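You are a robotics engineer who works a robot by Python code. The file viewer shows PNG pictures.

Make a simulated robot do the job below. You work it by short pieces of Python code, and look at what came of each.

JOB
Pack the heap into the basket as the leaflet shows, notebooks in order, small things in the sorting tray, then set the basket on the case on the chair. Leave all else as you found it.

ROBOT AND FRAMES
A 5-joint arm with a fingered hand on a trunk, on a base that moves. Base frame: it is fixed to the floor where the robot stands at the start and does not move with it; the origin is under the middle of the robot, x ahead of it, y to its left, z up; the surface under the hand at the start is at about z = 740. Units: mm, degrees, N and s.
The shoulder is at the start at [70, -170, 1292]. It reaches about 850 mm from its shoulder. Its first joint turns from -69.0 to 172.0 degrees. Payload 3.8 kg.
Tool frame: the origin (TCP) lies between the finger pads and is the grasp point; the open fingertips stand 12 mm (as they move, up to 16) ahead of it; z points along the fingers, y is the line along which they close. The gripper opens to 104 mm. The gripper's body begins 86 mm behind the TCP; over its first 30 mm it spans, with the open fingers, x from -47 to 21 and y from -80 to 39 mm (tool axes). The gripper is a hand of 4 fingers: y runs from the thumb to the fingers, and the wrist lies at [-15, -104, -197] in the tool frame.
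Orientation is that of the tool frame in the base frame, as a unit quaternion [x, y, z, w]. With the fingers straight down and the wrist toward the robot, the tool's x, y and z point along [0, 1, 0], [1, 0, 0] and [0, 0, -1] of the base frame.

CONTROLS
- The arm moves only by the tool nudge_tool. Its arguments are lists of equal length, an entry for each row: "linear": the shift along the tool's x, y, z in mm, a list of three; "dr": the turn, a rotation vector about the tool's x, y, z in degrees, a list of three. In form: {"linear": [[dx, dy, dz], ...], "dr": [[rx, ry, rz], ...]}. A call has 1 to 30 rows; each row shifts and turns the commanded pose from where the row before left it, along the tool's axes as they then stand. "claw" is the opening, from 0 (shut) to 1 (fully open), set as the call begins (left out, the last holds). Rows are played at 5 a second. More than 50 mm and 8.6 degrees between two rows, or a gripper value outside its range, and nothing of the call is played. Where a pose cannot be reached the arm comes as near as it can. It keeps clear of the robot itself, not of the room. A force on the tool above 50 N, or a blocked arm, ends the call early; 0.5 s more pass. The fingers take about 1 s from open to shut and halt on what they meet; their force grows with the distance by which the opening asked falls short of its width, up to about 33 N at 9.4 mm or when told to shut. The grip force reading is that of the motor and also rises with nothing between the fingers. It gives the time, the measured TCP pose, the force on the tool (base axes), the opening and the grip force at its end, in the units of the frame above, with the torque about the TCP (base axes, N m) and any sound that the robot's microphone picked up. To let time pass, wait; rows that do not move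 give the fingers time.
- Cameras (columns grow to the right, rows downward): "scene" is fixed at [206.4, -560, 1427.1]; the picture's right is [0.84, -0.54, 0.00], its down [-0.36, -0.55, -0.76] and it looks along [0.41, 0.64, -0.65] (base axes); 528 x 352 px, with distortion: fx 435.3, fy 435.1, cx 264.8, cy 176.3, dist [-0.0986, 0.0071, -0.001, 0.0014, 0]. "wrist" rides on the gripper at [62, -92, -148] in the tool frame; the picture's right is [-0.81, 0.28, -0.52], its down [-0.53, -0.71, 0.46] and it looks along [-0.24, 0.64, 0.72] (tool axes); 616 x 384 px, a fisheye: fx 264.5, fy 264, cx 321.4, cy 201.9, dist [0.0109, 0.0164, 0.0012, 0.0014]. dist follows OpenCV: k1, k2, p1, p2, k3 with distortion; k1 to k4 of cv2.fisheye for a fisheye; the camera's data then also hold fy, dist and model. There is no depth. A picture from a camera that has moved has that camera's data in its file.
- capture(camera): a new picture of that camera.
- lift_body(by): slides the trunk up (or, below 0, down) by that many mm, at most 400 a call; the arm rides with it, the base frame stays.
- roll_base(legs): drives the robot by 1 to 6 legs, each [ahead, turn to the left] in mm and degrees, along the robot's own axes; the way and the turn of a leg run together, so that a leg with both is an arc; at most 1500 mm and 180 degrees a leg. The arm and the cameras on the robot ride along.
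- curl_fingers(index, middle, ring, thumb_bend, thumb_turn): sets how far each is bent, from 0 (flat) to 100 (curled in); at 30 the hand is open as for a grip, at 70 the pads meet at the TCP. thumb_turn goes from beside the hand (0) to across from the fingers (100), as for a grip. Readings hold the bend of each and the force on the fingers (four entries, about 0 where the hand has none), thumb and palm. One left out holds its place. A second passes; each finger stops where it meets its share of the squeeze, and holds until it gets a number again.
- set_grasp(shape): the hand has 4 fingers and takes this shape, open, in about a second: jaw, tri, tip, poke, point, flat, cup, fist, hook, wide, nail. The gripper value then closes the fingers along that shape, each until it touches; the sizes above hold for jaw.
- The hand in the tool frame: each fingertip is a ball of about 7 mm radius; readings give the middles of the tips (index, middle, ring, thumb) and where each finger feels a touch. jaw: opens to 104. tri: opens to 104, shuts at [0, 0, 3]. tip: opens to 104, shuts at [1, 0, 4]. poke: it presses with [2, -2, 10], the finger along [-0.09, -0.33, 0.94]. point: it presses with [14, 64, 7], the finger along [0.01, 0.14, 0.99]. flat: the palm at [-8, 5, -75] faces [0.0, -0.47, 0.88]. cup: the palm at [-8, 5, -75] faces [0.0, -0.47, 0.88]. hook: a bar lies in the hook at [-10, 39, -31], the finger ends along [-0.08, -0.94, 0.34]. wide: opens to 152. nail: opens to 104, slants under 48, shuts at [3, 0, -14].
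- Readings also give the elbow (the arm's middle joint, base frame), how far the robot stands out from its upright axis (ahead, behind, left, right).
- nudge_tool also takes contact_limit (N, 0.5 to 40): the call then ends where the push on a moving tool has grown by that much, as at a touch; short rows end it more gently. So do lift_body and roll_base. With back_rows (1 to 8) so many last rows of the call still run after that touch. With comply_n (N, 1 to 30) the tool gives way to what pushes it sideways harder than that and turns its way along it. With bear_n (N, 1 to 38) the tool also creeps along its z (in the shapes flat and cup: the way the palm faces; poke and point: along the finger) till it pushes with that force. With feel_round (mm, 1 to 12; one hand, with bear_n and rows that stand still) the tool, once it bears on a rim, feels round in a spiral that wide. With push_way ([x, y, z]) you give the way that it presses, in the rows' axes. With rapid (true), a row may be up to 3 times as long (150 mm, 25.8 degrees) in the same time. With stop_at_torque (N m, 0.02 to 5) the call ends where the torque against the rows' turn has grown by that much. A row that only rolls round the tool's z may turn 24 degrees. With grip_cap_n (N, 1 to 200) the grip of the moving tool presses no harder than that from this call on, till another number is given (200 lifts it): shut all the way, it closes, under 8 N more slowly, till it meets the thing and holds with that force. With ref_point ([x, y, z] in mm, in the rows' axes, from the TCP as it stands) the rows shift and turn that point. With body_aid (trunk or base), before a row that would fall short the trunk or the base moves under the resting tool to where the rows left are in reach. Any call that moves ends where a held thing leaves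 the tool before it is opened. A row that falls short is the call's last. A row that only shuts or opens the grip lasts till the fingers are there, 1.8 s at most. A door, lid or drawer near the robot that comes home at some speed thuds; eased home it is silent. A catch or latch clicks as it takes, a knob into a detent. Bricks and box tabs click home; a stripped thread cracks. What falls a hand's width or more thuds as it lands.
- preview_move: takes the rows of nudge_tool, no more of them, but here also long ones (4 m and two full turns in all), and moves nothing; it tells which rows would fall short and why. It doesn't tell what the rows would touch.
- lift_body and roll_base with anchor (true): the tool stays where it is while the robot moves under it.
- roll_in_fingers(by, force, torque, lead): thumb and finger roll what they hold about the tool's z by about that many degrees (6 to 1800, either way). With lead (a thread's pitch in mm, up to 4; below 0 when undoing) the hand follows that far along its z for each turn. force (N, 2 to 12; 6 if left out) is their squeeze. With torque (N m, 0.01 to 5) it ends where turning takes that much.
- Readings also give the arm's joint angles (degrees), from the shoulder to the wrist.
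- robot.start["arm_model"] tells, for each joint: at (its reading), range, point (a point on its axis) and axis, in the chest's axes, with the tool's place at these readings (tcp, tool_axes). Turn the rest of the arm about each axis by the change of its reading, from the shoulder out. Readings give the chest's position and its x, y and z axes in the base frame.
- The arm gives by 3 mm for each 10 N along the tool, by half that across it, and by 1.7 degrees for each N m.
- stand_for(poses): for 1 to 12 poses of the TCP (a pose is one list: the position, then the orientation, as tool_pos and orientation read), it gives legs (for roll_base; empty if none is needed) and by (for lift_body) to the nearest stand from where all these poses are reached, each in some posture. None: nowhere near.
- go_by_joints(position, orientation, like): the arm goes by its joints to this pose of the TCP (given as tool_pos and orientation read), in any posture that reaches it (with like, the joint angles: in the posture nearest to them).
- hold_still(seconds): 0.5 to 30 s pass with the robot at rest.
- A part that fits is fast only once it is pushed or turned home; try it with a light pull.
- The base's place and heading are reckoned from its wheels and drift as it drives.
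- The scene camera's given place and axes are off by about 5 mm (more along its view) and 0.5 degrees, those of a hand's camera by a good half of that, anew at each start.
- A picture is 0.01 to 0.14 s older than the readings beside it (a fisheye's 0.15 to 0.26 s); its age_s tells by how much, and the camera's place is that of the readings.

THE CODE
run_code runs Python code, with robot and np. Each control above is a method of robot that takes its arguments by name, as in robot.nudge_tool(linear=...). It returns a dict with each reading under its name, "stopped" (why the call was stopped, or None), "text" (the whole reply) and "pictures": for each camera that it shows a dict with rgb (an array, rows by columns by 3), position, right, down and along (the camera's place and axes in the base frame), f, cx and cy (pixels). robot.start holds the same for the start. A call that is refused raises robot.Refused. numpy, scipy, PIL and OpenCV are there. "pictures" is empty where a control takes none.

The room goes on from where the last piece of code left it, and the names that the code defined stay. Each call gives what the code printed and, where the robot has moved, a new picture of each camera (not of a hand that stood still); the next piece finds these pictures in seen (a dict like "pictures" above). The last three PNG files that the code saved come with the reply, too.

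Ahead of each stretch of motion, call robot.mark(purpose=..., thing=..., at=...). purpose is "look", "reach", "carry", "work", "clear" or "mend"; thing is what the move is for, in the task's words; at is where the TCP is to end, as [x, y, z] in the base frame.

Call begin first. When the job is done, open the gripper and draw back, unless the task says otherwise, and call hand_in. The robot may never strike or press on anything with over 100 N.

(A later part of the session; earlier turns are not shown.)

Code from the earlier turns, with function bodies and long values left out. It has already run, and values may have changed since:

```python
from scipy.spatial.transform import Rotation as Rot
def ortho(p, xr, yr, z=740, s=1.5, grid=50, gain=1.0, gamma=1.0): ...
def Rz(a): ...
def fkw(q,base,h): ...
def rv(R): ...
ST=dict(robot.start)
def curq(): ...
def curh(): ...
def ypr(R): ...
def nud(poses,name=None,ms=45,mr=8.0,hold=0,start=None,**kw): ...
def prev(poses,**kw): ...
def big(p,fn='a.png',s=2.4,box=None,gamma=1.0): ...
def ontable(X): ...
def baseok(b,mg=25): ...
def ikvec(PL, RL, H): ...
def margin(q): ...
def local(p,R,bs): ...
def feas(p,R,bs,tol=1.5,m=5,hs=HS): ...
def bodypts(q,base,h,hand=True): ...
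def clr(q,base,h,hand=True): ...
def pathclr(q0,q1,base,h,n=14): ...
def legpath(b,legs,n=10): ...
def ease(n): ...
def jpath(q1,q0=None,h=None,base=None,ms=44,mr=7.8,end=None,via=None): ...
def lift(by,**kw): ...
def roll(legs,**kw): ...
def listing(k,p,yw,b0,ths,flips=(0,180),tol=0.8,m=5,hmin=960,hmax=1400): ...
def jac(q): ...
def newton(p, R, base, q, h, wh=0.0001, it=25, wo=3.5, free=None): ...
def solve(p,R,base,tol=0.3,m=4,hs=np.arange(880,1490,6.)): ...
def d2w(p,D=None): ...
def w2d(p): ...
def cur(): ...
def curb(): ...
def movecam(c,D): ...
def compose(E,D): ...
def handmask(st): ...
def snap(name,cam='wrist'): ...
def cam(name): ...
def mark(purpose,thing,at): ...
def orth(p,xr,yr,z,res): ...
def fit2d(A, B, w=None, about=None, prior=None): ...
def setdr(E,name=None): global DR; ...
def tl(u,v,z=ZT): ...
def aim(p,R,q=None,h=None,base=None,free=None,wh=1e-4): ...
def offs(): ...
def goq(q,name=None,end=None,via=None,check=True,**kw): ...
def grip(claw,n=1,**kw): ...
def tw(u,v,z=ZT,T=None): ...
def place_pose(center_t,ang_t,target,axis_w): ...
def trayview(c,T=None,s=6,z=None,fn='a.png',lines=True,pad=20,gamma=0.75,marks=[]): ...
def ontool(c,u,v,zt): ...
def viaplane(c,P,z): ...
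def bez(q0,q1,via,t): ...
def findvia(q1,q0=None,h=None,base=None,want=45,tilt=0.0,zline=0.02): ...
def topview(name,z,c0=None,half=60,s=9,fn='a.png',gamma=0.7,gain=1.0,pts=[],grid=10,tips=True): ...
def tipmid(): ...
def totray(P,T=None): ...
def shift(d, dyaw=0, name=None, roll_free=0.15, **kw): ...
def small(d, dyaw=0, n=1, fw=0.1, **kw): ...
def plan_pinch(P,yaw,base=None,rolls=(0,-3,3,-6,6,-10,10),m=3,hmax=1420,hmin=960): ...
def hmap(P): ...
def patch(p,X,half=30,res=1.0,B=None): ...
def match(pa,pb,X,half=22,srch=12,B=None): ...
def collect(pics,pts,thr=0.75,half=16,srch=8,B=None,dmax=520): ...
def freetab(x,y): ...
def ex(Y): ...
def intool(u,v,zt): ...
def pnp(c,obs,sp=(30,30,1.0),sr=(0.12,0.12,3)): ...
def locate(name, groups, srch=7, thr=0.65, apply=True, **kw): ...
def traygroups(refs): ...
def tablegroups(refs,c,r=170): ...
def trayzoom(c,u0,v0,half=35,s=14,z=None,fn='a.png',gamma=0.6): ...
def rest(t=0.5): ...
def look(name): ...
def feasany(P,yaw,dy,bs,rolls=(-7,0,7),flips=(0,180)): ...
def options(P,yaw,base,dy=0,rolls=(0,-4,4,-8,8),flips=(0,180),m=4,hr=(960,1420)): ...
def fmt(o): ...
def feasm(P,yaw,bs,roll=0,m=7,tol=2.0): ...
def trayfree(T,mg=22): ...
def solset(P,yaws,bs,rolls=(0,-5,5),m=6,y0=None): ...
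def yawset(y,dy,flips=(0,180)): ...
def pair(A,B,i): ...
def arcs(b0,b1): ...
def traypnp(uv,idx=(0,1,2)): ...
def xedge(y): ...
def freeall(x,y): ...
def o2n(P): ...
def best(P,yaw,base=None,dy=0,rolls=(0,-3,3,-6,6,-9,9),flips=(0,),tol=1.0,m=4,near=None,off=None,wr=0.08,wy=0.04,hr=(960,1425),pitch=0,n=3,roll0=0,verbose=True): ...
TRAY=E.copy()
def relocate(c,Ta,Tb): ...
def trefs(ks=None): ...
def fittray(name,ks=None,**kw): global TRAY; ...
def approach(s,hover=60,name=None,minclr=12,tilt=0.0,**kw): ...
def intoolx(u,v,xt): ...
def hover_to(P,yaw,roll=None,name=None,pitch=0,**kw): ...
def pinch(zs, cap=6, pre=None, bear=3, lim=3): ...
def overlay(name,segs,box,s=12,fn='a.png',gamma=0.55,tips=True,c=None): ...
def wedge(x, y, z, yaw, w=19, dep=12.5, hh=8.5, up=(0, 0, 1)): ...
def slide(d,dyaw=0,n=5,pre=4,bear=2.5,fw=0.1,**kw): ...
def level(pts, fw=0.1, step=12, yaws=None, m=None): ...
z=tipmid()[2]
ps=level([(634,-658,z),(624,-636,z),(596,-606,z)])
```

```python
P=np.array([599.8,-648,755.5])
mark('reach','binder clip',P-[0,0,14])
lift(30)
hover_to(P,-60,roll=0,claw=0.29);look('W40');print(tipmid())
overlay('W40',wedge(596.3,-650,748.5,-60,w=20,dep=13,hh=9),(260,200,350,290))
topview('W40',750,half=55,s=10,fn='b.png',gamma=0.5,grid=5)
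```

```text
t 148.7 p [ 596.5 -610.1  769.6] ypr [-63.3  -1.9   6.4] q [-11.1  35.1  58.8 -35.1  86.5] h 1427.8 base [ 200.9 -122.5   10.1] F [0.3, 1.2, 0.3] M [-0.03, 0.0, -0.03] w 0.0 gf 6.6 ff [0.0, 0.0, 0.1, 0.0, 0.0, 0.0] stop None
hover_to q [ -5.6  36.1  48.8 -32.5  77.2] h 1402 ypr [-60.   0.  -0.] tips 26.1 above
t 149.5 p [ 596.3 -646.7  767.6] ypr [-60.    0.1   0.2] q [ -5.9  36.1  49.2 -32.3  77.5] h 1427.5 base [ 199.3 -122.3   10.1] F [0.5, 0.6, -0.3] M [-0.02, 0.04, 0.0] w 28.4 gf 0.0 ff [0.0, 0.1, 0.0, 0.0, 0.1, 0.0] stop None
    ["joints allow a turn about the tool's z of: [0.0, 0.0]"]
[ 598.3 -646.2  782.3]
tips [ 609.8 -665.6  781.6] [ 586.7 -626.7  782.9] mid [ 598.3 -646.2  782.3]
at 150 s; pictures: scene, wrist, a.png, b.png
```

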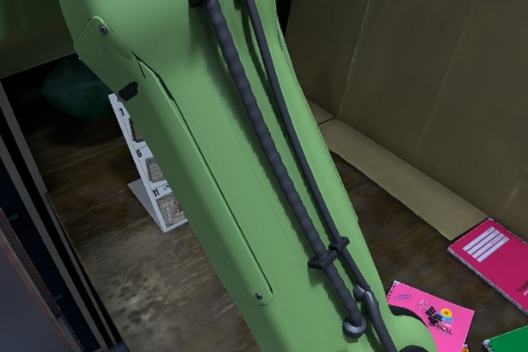

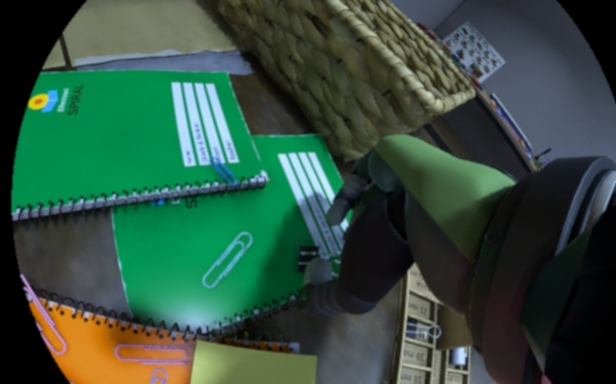

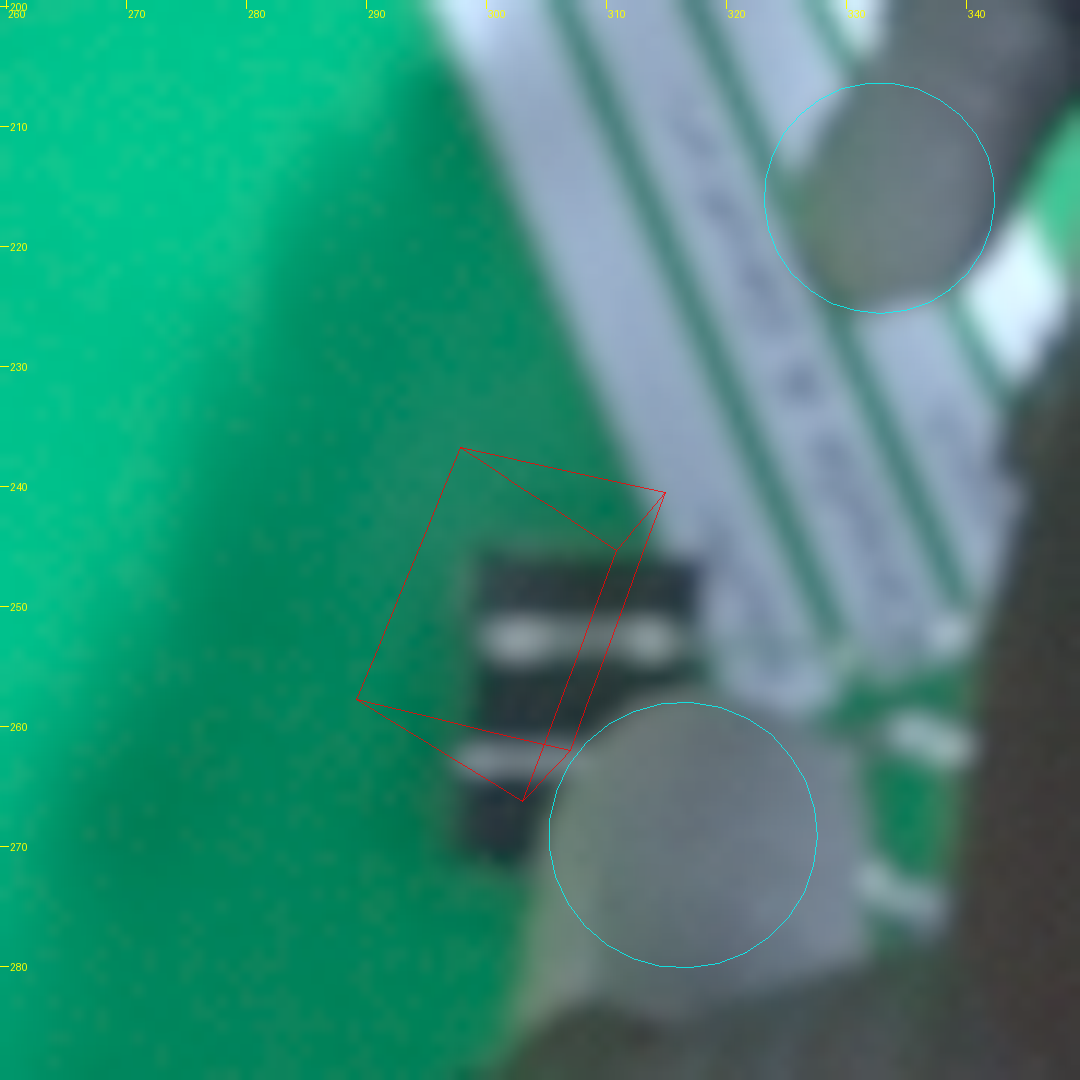

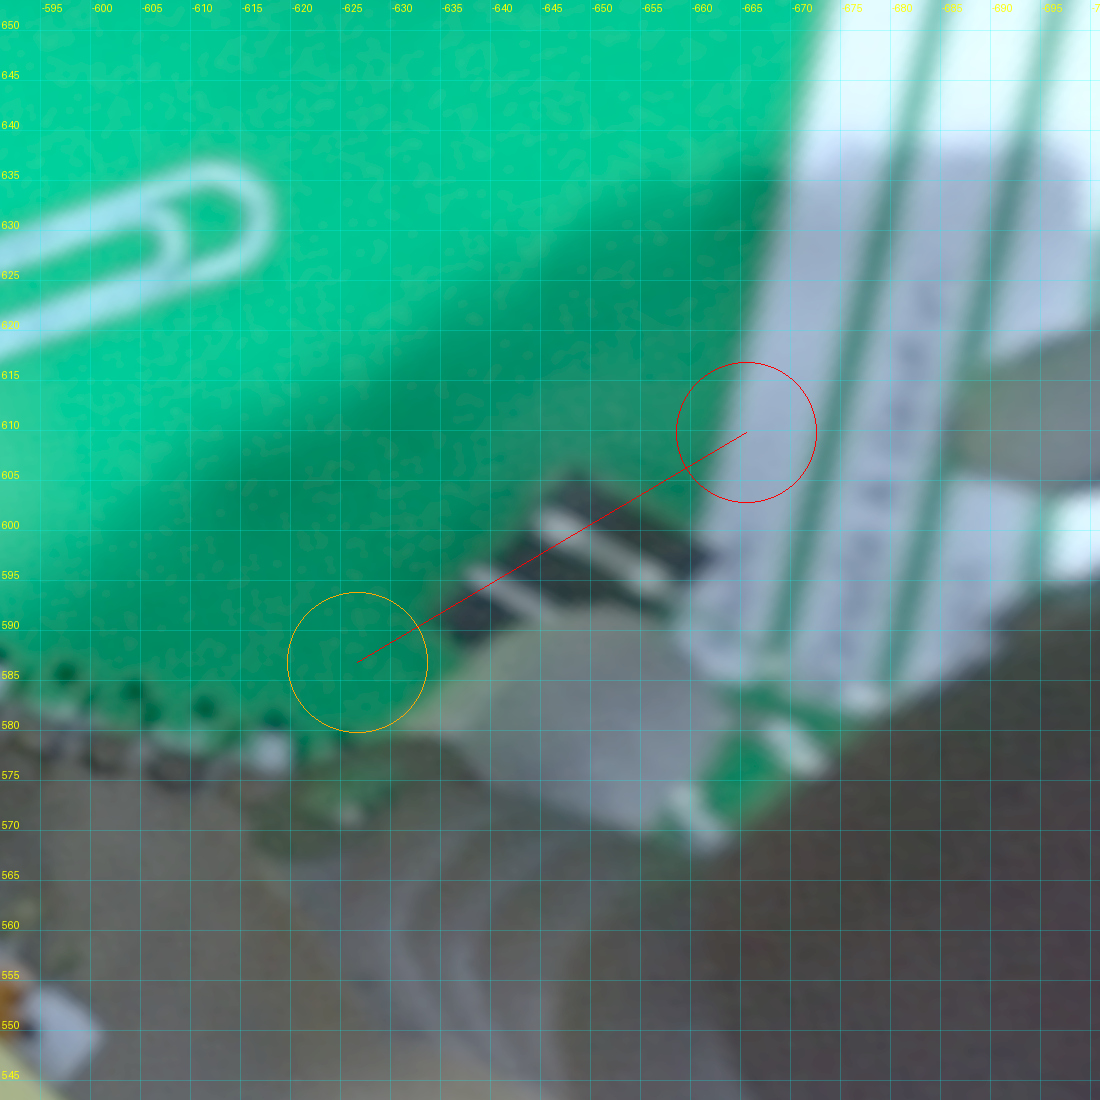

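```python
overlay('W40',wedge(589.1,-650.7,748.5,-42,w=21,dep=13,hh=9.5),(270,215,360,305))
for yw in (-38,-42,-46,-50):
    print(yw);best((592.1,-647.3,755.5),yw,rolls=(0,3,6,9,-3,-6,-9),n=4,hr=(960,1450))
```

```text
-38
   1.1 yaw -38(+0) roll -9 h 1428 m 32 q [-1, 34, 35, -16, 51] err 0.1
   2.2 yaw -38(+0) roll 6 h 1228 m 10 q [-56, 81, 90, -24, 124] err 0.0
-42
   1.0 yaw -42(+0) roll -9 h 1408 m 44 q [-6, 36, 47, -26, 58] err 0.0
   2.4 yaw -42(+0) roll 6 h 1224 m 7 q [-58, 83, 92, -27, 130] err 0.0
-46
   0.8 yaw -46(+0) roll -6 h 1420 m 38 q [-3, 35, 40, -23, 60] err 0.1
   2.8 yaw -46(+0) roll 6 h 1220 m 4 q [-62, 87, 94, -31, 139] err 0.0
-50
   0.4 yaw -50(+0) roll -3 h 1424 m 35 q [-2, 34, 38, -21, 65] err 0.0
   3.0 yaw -50(+0) roll 9 h 1220 m 5 q [-60, 86, 94, -31, 141] err 0.0
at 150 s; pictures: a.png
```

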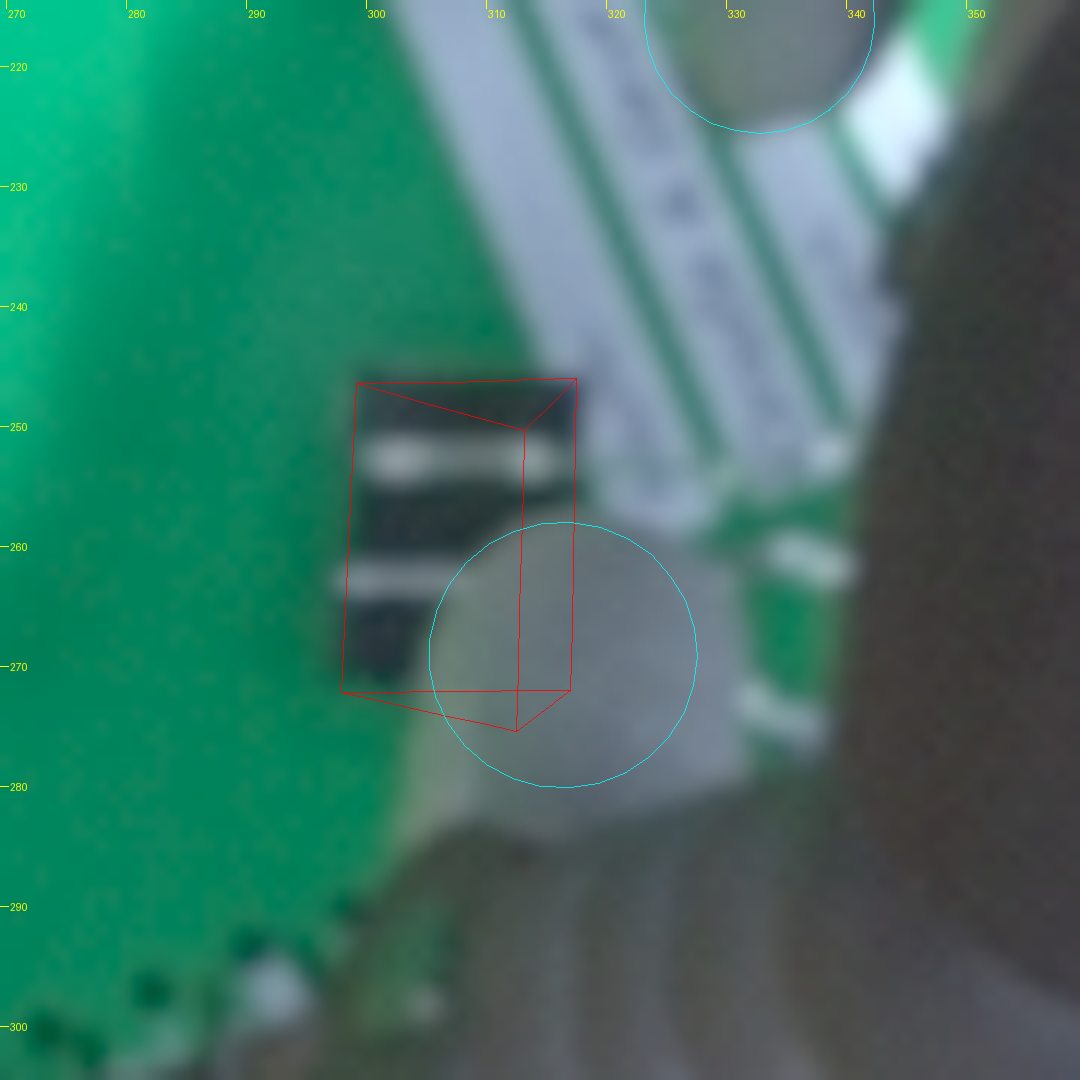

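```python
P=np.array([592.1,-647.3,755.5])
mark('reach','binder clip',P-[0,0,14])
hover_to(P,-42.5,roll=-8,claw=0.29)
lift(748.5+7+13-tipmid()[2]);look('W41');print(tipmid())
overlay('W41',wedge(589.1,-650.7,748.5,-42,w=21,dep=13,hh=9.5),(270,200,360,290))
topview('W41',750,half=45,s=12,fn='b.png',gamma=0.5,grid=5)
```

```text
hover_to q [ -5.8  35.9  46.4 -25.8  58.3] h 1410 ypr [-42.5   0.1  -8.4] tips 18.0 above
t 151.5 p [ 589.3 -651.6  759.9] ypr [-42.3  -0.   -8.6] q [ -5.8  36.   46.4 -25.8  58. ] h 1428.0 base [ 200.4 -122.8   10.1] F [0.5, -0.2, -0.1] M [-0.01, 0.01, 0.01] w 30.6 gf 0.1 ff [0.1, 0.0, 0.0, 0.0, 0.0, 0.0] stop None
    ["joints allow a turn about the tool's z of: [0.0, 0.0]"]
t 152.3 p [ 588.7 -652.9  755.8] ypr [-42.3   0.1  -8.6] q [ -5.8  36.   46.3 -25.8  58.1] h 1422.7 base [ 200.1 -122.4   10.1] F [-0.5, 0.6, 0.4] M [-0.01, -0.01, -0.02] w 30.6 gf 0.0 ff [0.1, 0.0, 0.0, 0.1, 0.1, 0.0] stop None
[ 591.7 -649.6  769.8]
tips [ 608.6 -664.7  769.1] [ 574.9 -634.5  770.4] mid [ 591.7 -649.6  769.8]
at 153 s; pictures: scene, wrist, a.png, b.png
```

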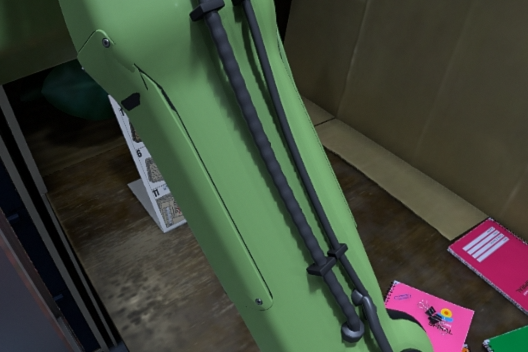

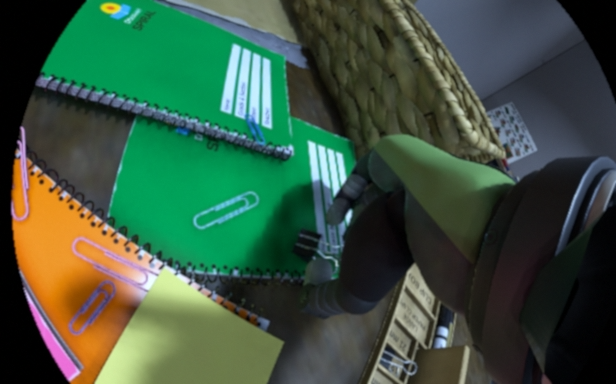

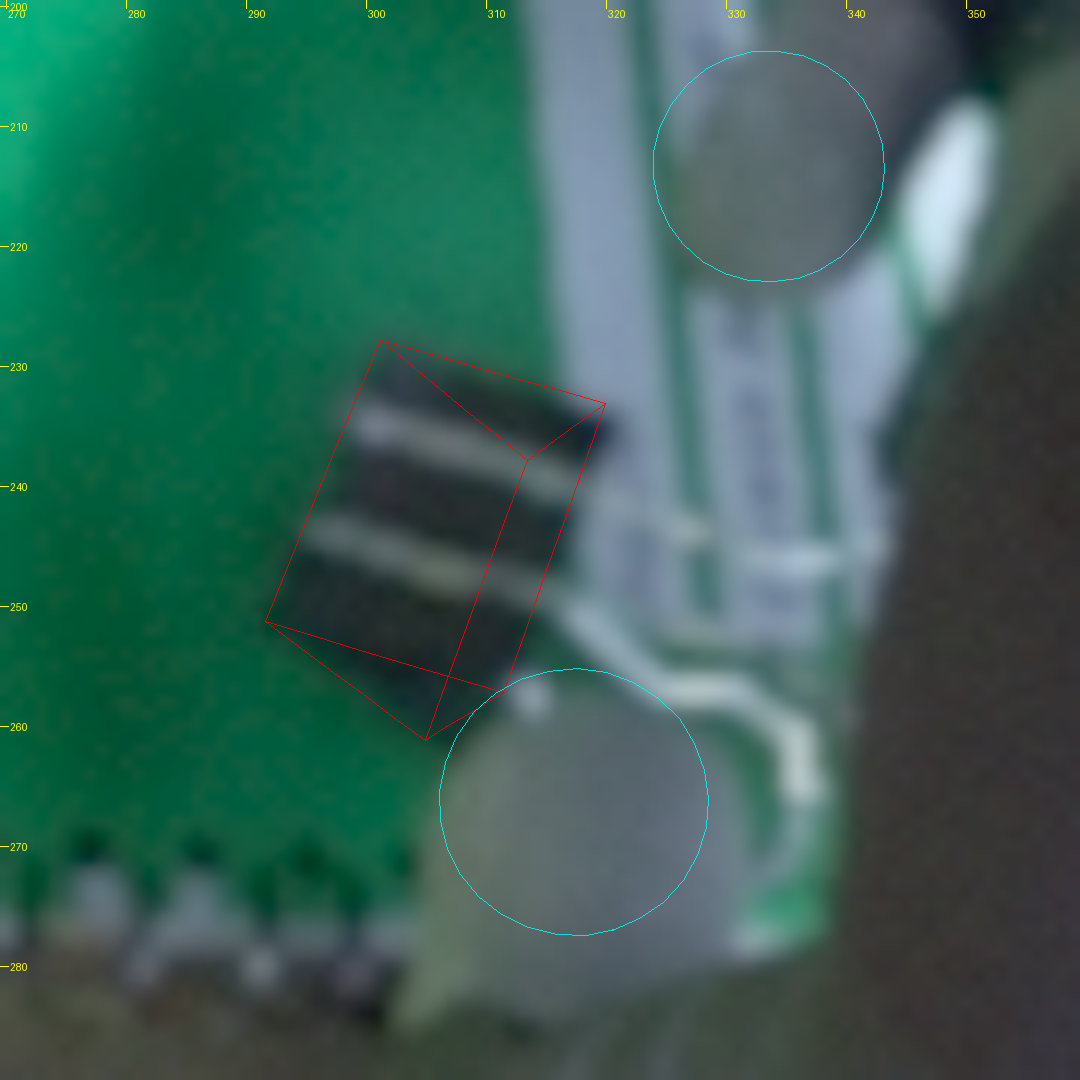

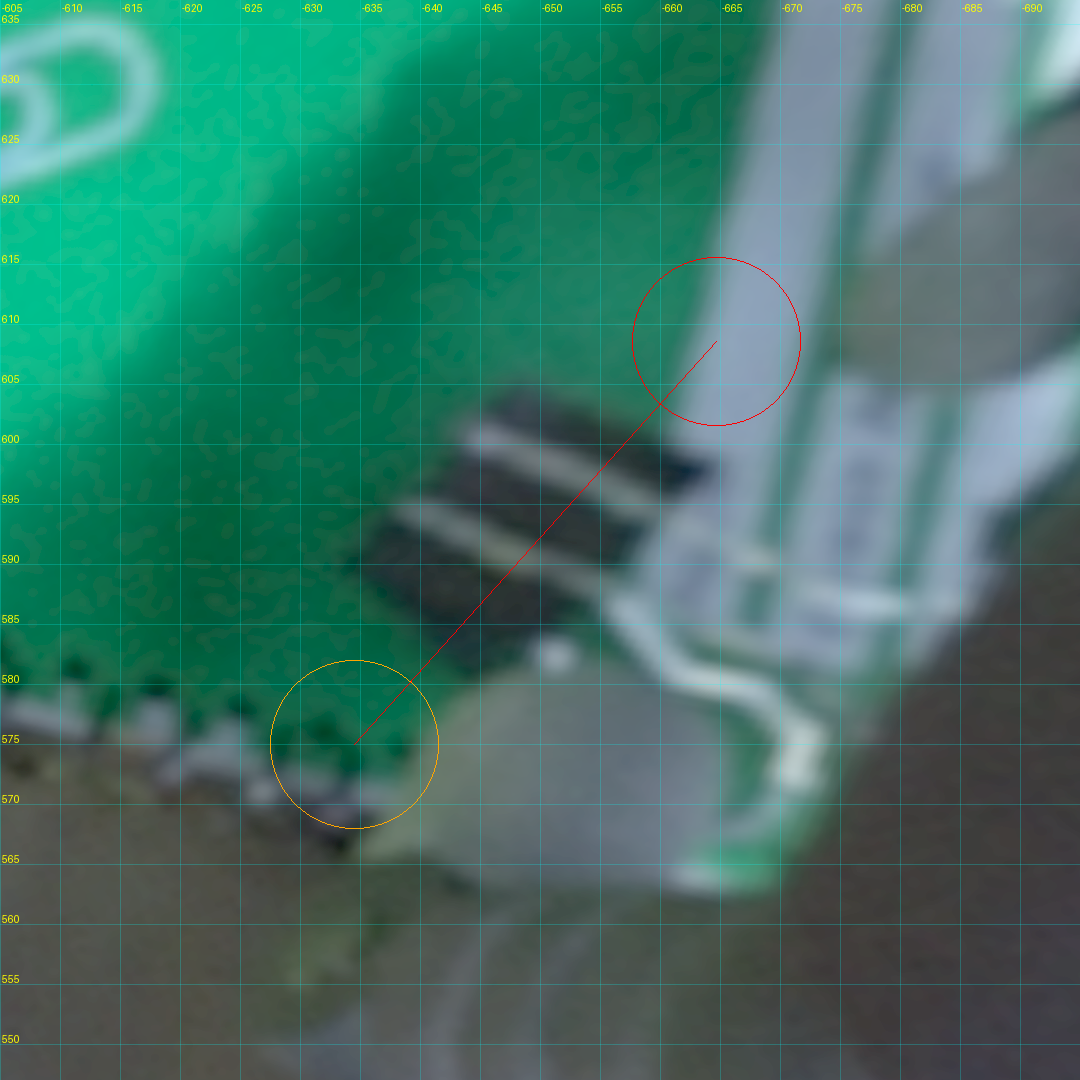

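```python
def pinch2(zs,cap=6,bear=3,lim=3,tol=2.0):
    r=lift(zs+7-4-tipmid()[2],contact_limit=lim);z=tipmid()[2]-7;print('tips',tipmid(),'surface',round(z,1))
    if z>zs+tol: print('NOT DOWN');return False
    r=grip(0,n=4,grip_cap_n=cap,bear_n=bear);print(tipmid());return True
pinch2(748.5)
snap('W42');big(cam('W42'),'a.png',s=10,box=(265,190,375,300),gamma=0.55)
```

```text
t 154.5 p [ 590.  -652.2  743. ] ypr [-42.3   0.1  -8.6] q [ -5.6  36.   46.  -25.6  57.9] h 1409.0 base [ 201.9 -123.8   10.1] F [-0.6, -0.7, 2.3] M [0.03, 0.03, 0.03] w 30.6 gf 0.0 ff [0.0, 0.0, 0.0, 0.1, 2.4, 0.0] stop the force on the tool changed by as much as was asked; the commanded pose is now the measured one
    ['touch: [-, -, -, [4.1, -24.1, -8.1]]', 'stopped: the force on the tool changed by as much as was asked; the commanded pose is now the measured one']
tips [ 592.9 -648.9  756.9] surface 749.9
t 156.6 p [ 588.9 -653.   743.3] ypr [-42.2   0.3  -8.5] q [ -5.4  36.   45.5 -25.2  57.9] h 1408.9 base [ 201.5 -123.3   10.1] F [-0.4, -0.9, 2.6] M [-0.03, -0.03, 0.0] w 15.3 gf 5.6 ff [9.1, 0.0, 0.0, 0.0, 8.1, 0.0] stop None
    ['mean force: [0.07, 0.12, 3.14]', 'touch: [[2.8, 10.4, -10.7], -, -, [2.8, -11.1, -15.4]]', "joints allow a turn about the tool's z of: [0.0, 0.0]"]
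[ 591.6 -649.1  757. ]
at 157 s; pictures: scene, wrist, a.png
```

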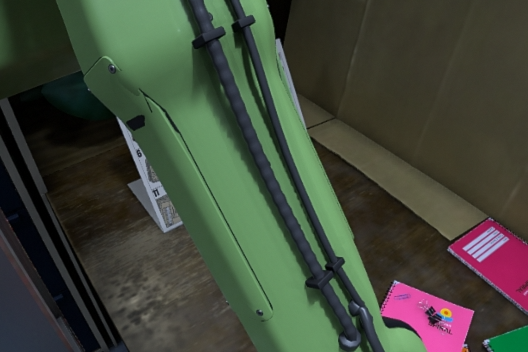

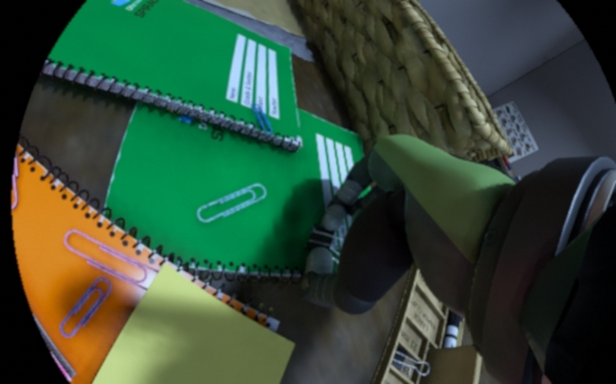

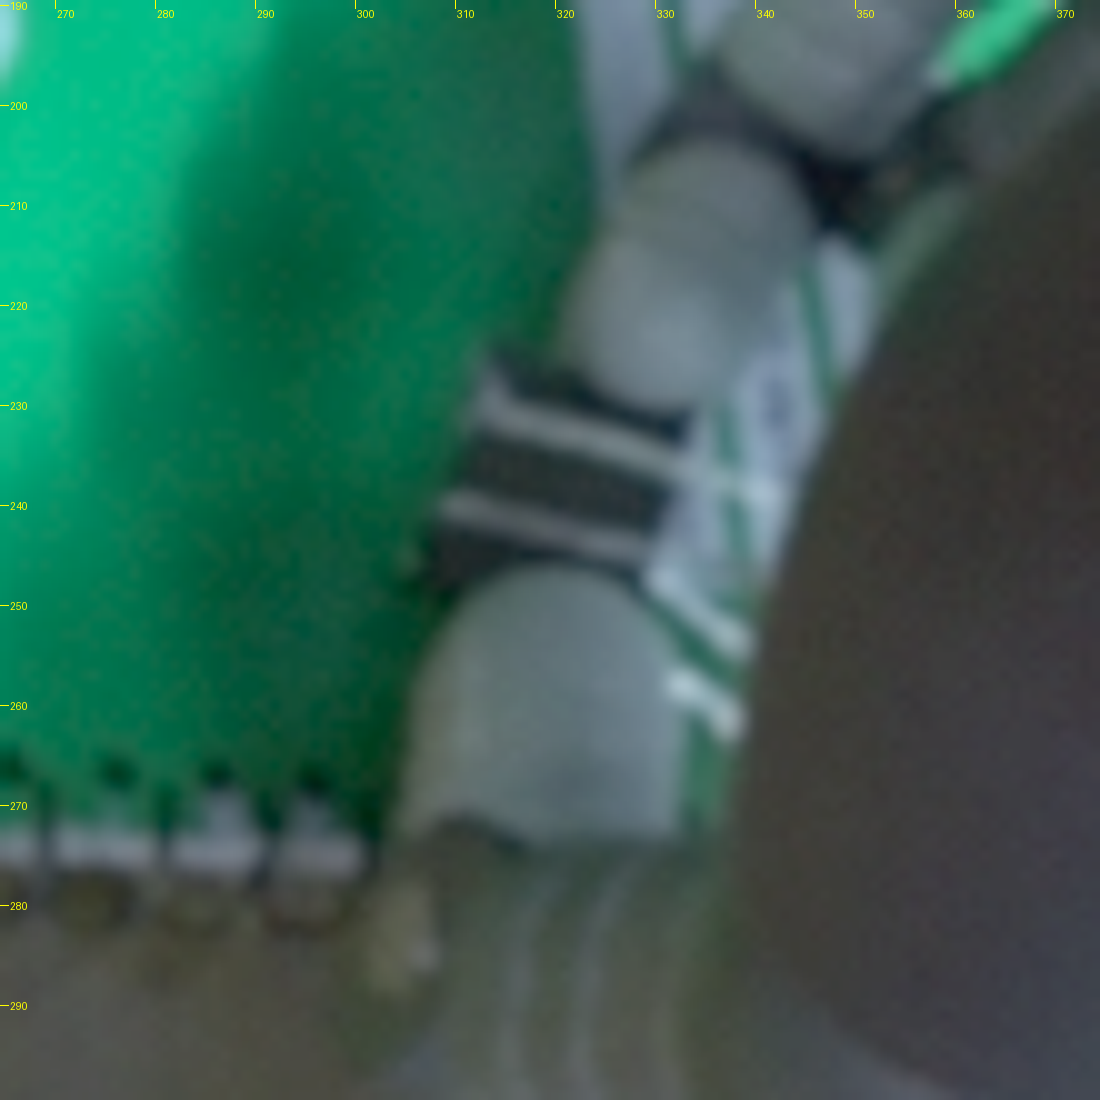

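```python
P=tw(93.4,107,758)
S=best(P,TRAY[2],rolls=(0,-1,1),roll0=-8.5,hr=(960,1445));s=S[0]
mark('carry','21 mm binder clip',s['p'])
lift(s['h']+38-curh())
goq(s['q']);look('W43');print(totray(tipmid()))
c=fittray('W43');print(totray(tipmid()))
trayview(c,s=6);big(cam('W43'),'b.png',s=10,box=(265,190,375,300),gamma=0.55)
```

```text
0.3 yaw -55(+0) roll -8 h 1424 m 33 q [-10, 39, 35, -20, 72] err 0.1
t 157.8 p [ 589.6 -652.7  793.5] ypr [-42.3  -0.   -8.6] q [ -5.   35.8  44.8 -24.8  57.6] h 1462.9 base [ 200.  -123.4   10.1] F [0.3, 0.4, -0.2] M [0.0, -0.01, 0.03] w 15.2 gf 5.6 ff [6.6, 0.1, 0.0, 0.0, 6.6, 0.1] stop None
    ['touch: [[3.6, 10.1, -12.4], -, -, [2.9, -11.2, -15.2]]']
t 159.1 p [ 493.3 -718.6  783.6] ypr [-55.9   0.1  -8.7] q [-10.6  38.6  36.  -19.8  72.3] h 1462.8 base [ 199.6 -123.5   10.1] F [-0.1, 0.5, 0.5] M [0.04, 0.02, -0.02] w 15.2 gf 6.1 ff [6.6, 0.0, 0.0, 0.1, 6.6, 0.0] stop None
    ['touch: [[2.8, 10.4, -13.6], -, -, [3.2, -10.6, -15.3]]', "joints allow a turn about the tool's z of: [0.0, 0.0]"]
[ 92.8 105.2 797. ]
located: n 9 inliers 7 med 0.56 fix [4.16, 0.54, -0.71, 0.03, 0.01, -1.13]
tray [ 357.3 -701.2  -54.8] dz 0.8
[ 93.1 107.1 797. ]
at 160 s; pictures: scene, wrist, a.png, b.png
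```

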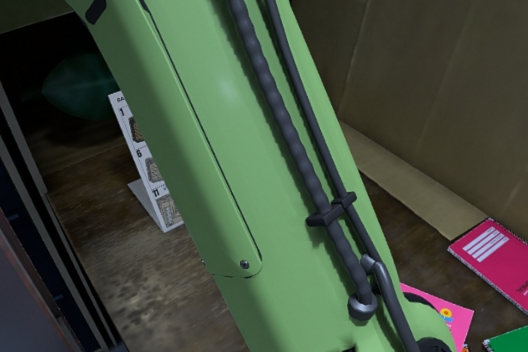

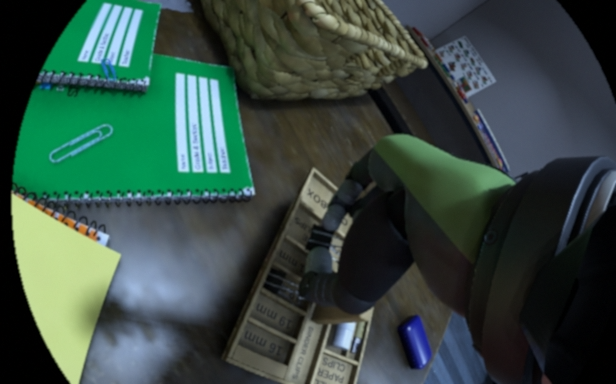

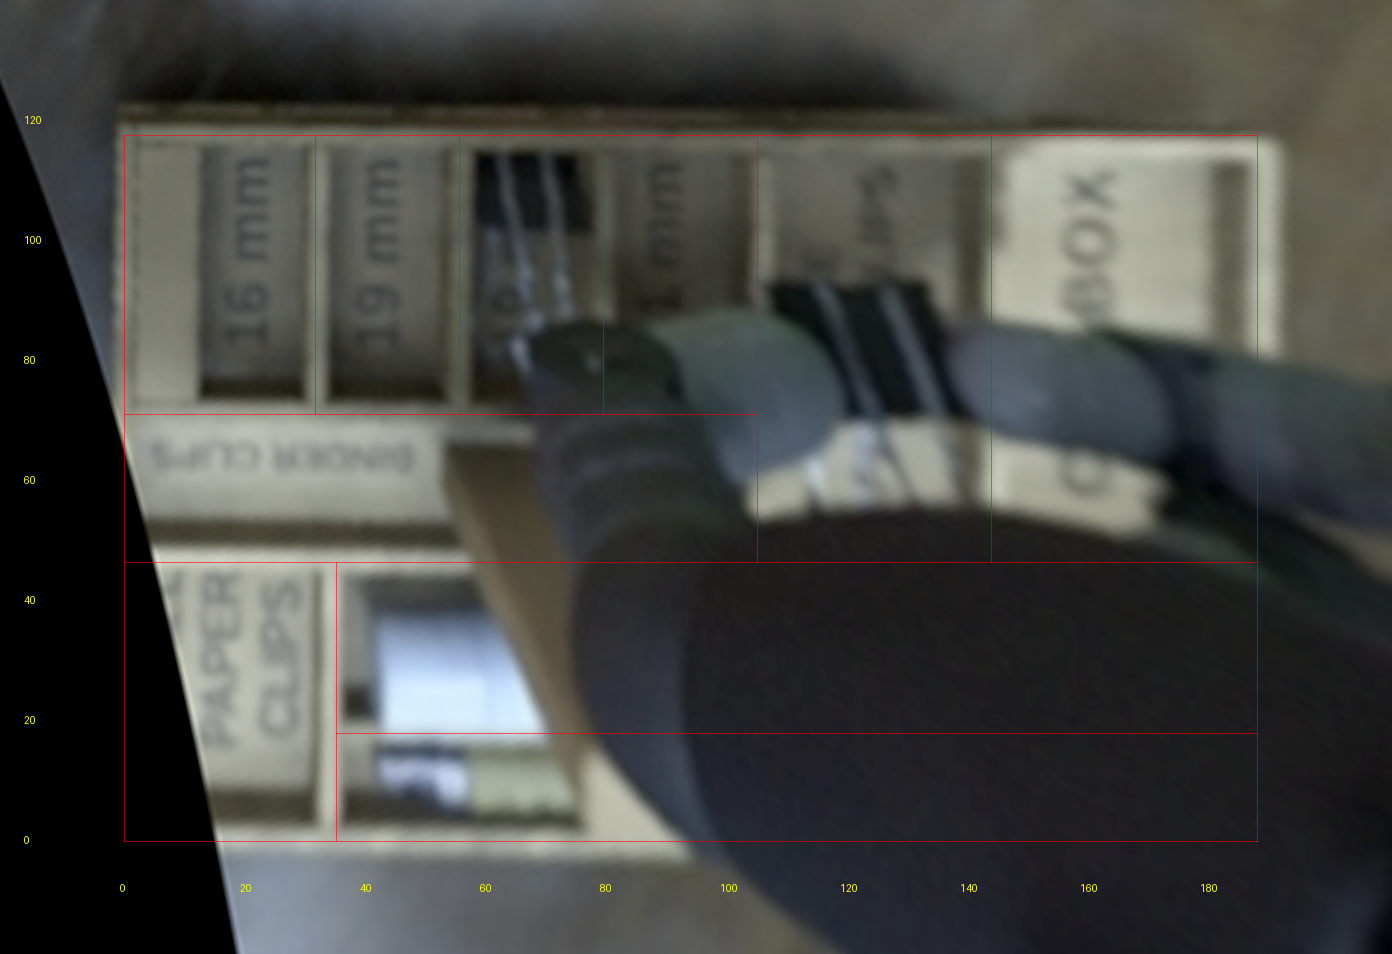

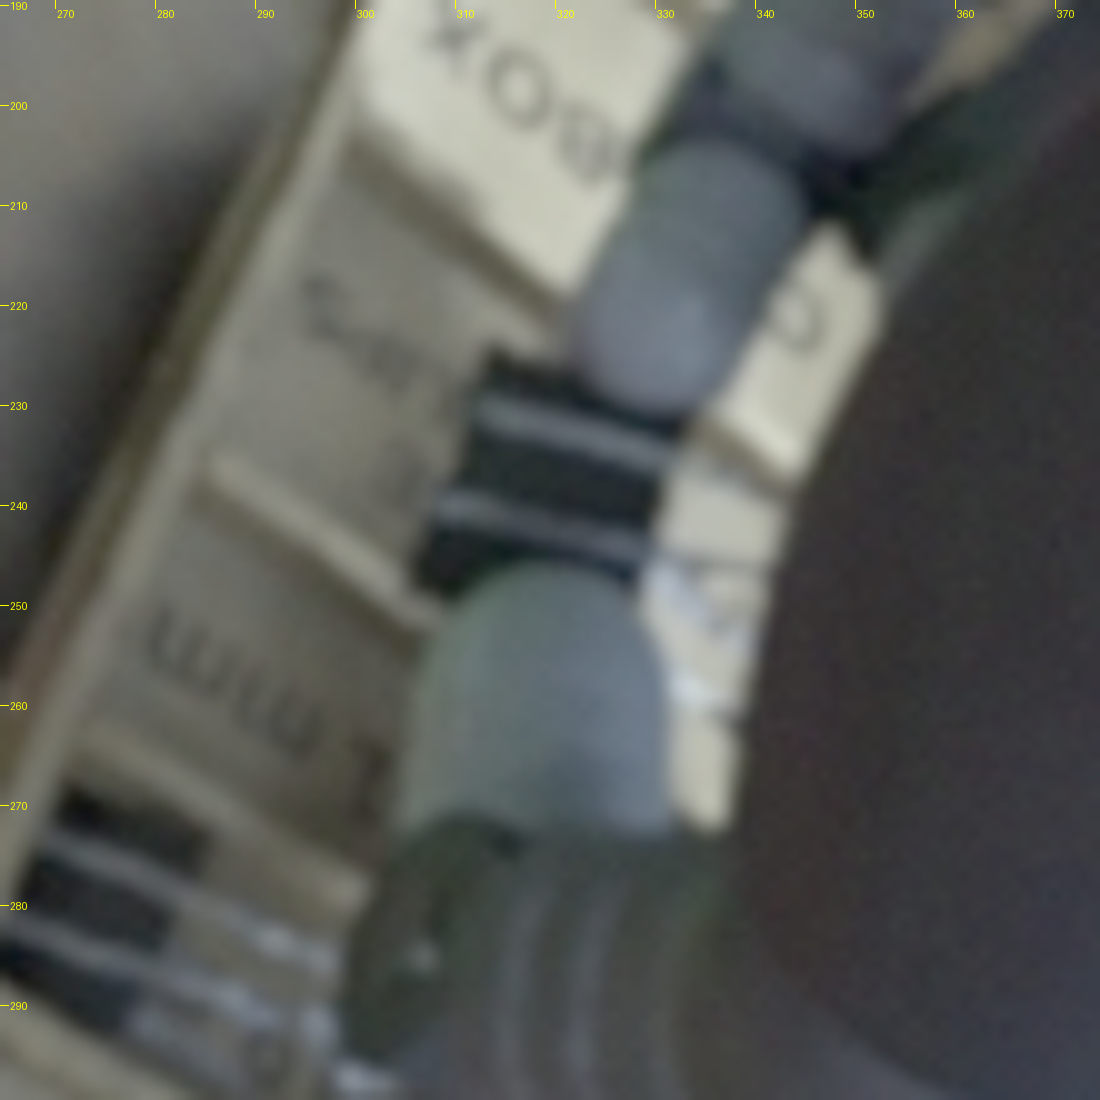

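```python
def toolpt(m): p,R=cur();return p+R@np.array(m,float)
m=[3,-0.2,-14.3]
d=tw(93.5,103,0)-toolpt(m);print(d)
small((d[0],d[1],0),dyaw=TRAY[2]-ypr(cur()[1])[0])
lift(751+7+8-toolpt(m)[2]);look('W44');print(totray(toolpt(m)))
c=fittray('W44');print(totray(toolpt(m)))
trayzoom(c,93,95,half=40,s=13)
p=toolpt([3,-0.2,-14.3])+Rz(TRAY[2])@[0,-3.2,-8.4]
overlay('W44',wedge(p[0],p[1],p[2],ypr(cur()[1])[0],w=21,dep=13,hh=9.5)+[(tw(82,73.5),tw(82,115)),(tw(105,73.5),tw(105,115)),(tw(82,115),tw(105,115))],(270,200,360,290),fn='b.png',c=c)
```

```text
[  -2.6   -2.6 -797.6]
small: lean [-0.1 -0.3 -0.1] err 0.01
t 160.3 p [ 490.8 -721.   784.8] ypr [-55.    0.3  -8.7] q [-10.9  38.8  35.6 -18.7  71.8] h 1462.8 base [ 199.5 -123.5   10.1] F [-0.3, -0.2, 0.4] M [0.03, -0.01, 0.02] w 15.1 gf 6.3 ff [6.6, 0.0, 0.0, 0.0, 6.6, 0.0] stop None
    ['touch: [[2.6, 9.8, -12.6], -, -, [2.8, -11.2, -15.5]]', "joints allow a turn about the tool's z of: [0.0, 0.0]"]
t 161.4 p [ 492.1 -721.2  752.3] ypr [-55.    0.3  -8.7] q [-10.7  38.8  35.4 -18.6  71.7] h 1430.5 base [ 200.5 -122.9   10.1] F [0.5, 0.6, -1.1] M [-0.01, -0.01, 0.01] w 15.1 gf 6.0 ff [6.6, 0.1, 0.0, 0.0, 6.6, 0.1] stop None
    ['touch: [[3.1, 10.5, -12.6], -, -, [2.1, -11.4, -14.2]]']
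[ 93.8 103.9 765.7]
too few 4
[ 93.8 103.9 765.7]
at 162 s; pictures: scene, wrist, a.png, b.png
```

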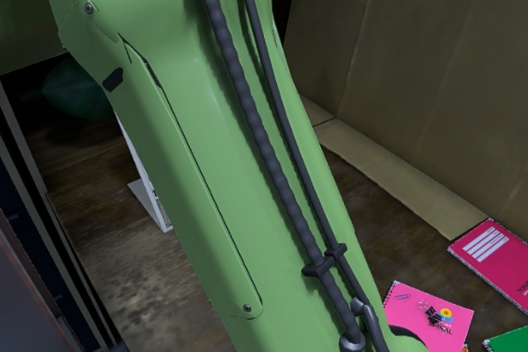

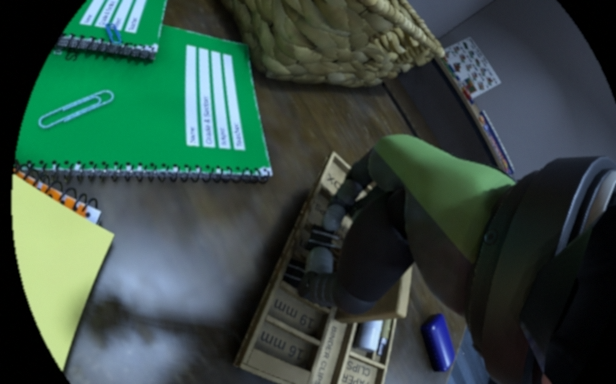

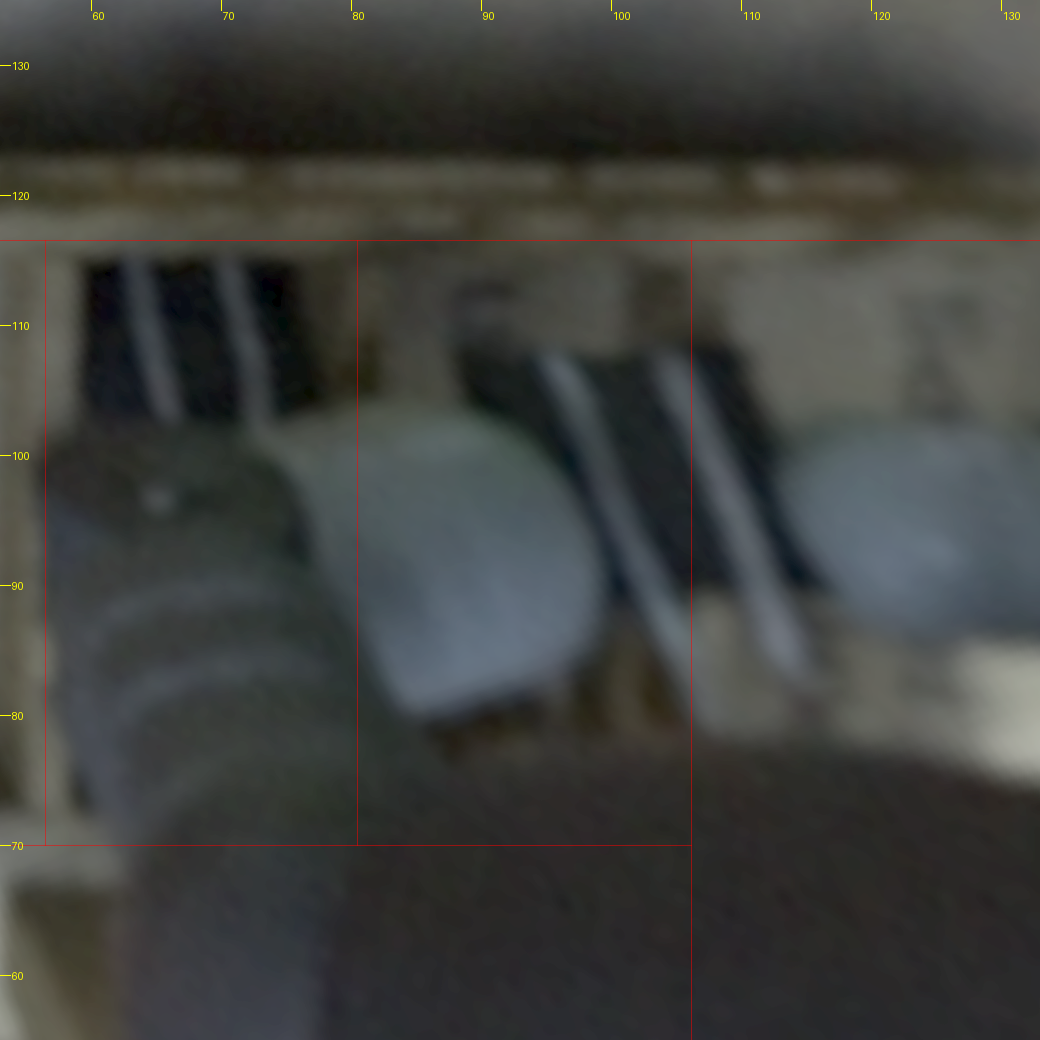

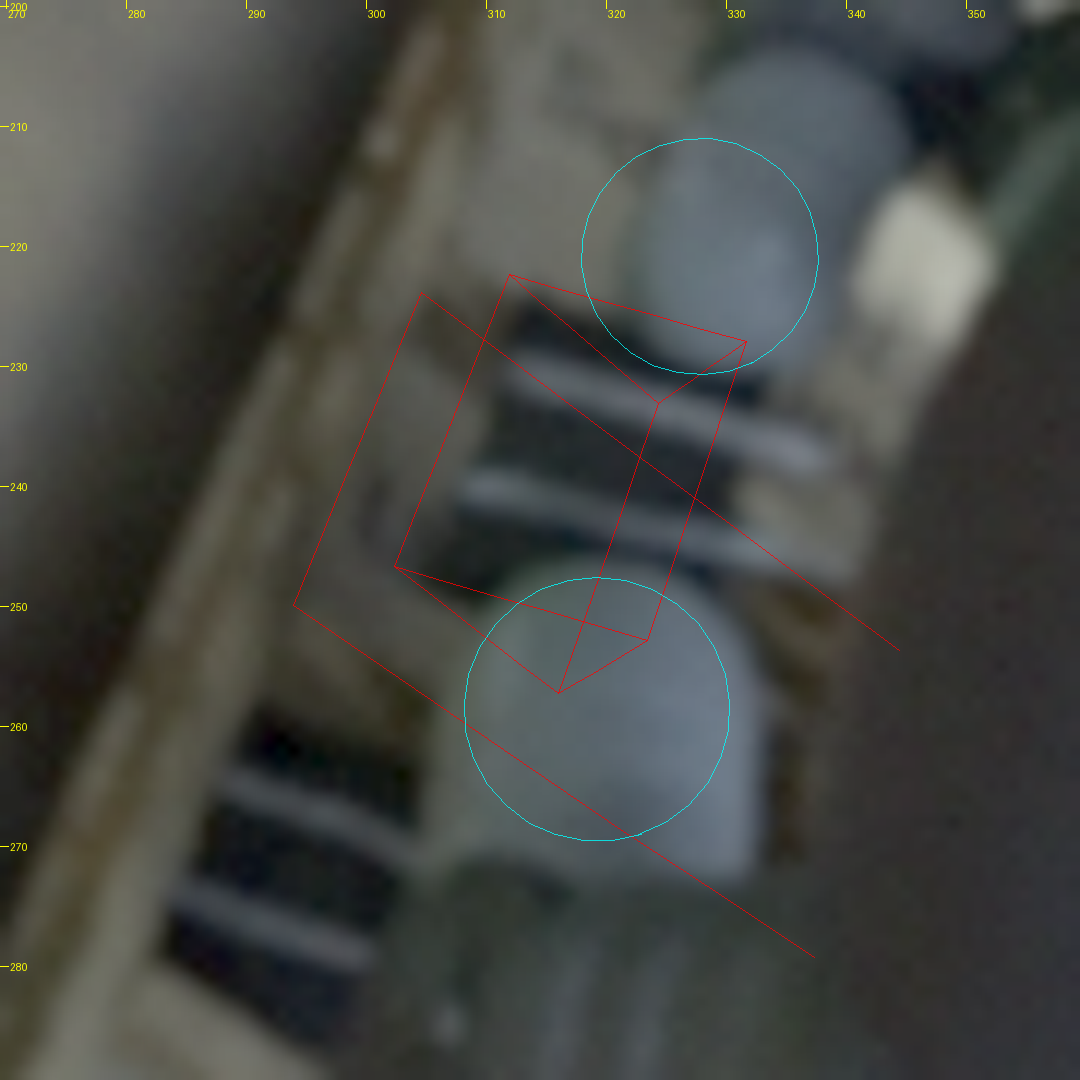

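```python
d=tw(94.2,104,0)-toolpt(m);print(d)
small((d[0],d[1],0),dyaw=-3)
lift(-11,contact_limit=1.5);look('W45');print(totray(toolpt(m)))
c=cam('W45')
p=toolpt([3,-0.5,-14.3])+Rz(TRAY[2])@[0,-5,-8.4]
overlay('W45',wedge(p[0],p[1],p[2],ypr(cur()[1])[0]+3.5,w=21,dep=13,hh=9.5)+[(tw(82.5,73.5),tw(82.5,115)),(tw(105.5,73.5),tw(105.5,115)),(tw(82.5,115),tw(105.5,115))],(270,200,360,290),fn='b.png',c=c)
trayzoom(c,93,95,half=40,s=13,gamma=0.5)
```

```text
[   0.3   -0.3 -765.7]
small: lean [-0.   0.5 -0. ] err 0.01
t 162.3 p [ 490.7 -720.2  750.1] ypr [-57.7   0.1  -8.4] q [-10.2  38.7  35.2 -20.1  73.8] h 1430.5 base [ 200.9 -123.3   10.1] F [0.1, 0.2, 0.3] M [0.05, 0.0, 0.02] w 15.1 gf 5.4 ff [6.6, 0.0, 0.0, 0.0, 6.7, 0.0] stop None
    ['touch: [[2.8, 9.6, -12.2], -, -, [2.8, -11.9, -14.9]]', "joints allow a turn about the tool's z of: [0.0, 0.0]"]
t 163.5 p [ 491.6 -719.3  745.6] ypr [-57.9   0.1  -8.3] q [-10.2  38.6  35.2 -20.3  73.8] h 1425.6 base [ 200.7 -124.8   10.1] F [0.1, 0.6, 1.1] M [0.0, 0.0, 0.02] w 15.7 gf 6.4 ff [6.7, 0.1, 0.1, 0.0, 8.7, 0.0] stop the force on the tool changed by as much as was asked; the commanded pose is now the measured one
    ['touch: [[2.7, 10.4, -12.3], -, -, [2.8, -12.2, -13.6]]', 'stopped: the force on the tool changed by as much as was asked; the commanded pose is now the measured one']
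[ 92.2 104.4 759.6]
at 164 s; pictures: scene, wrist, b.png, a.png
```

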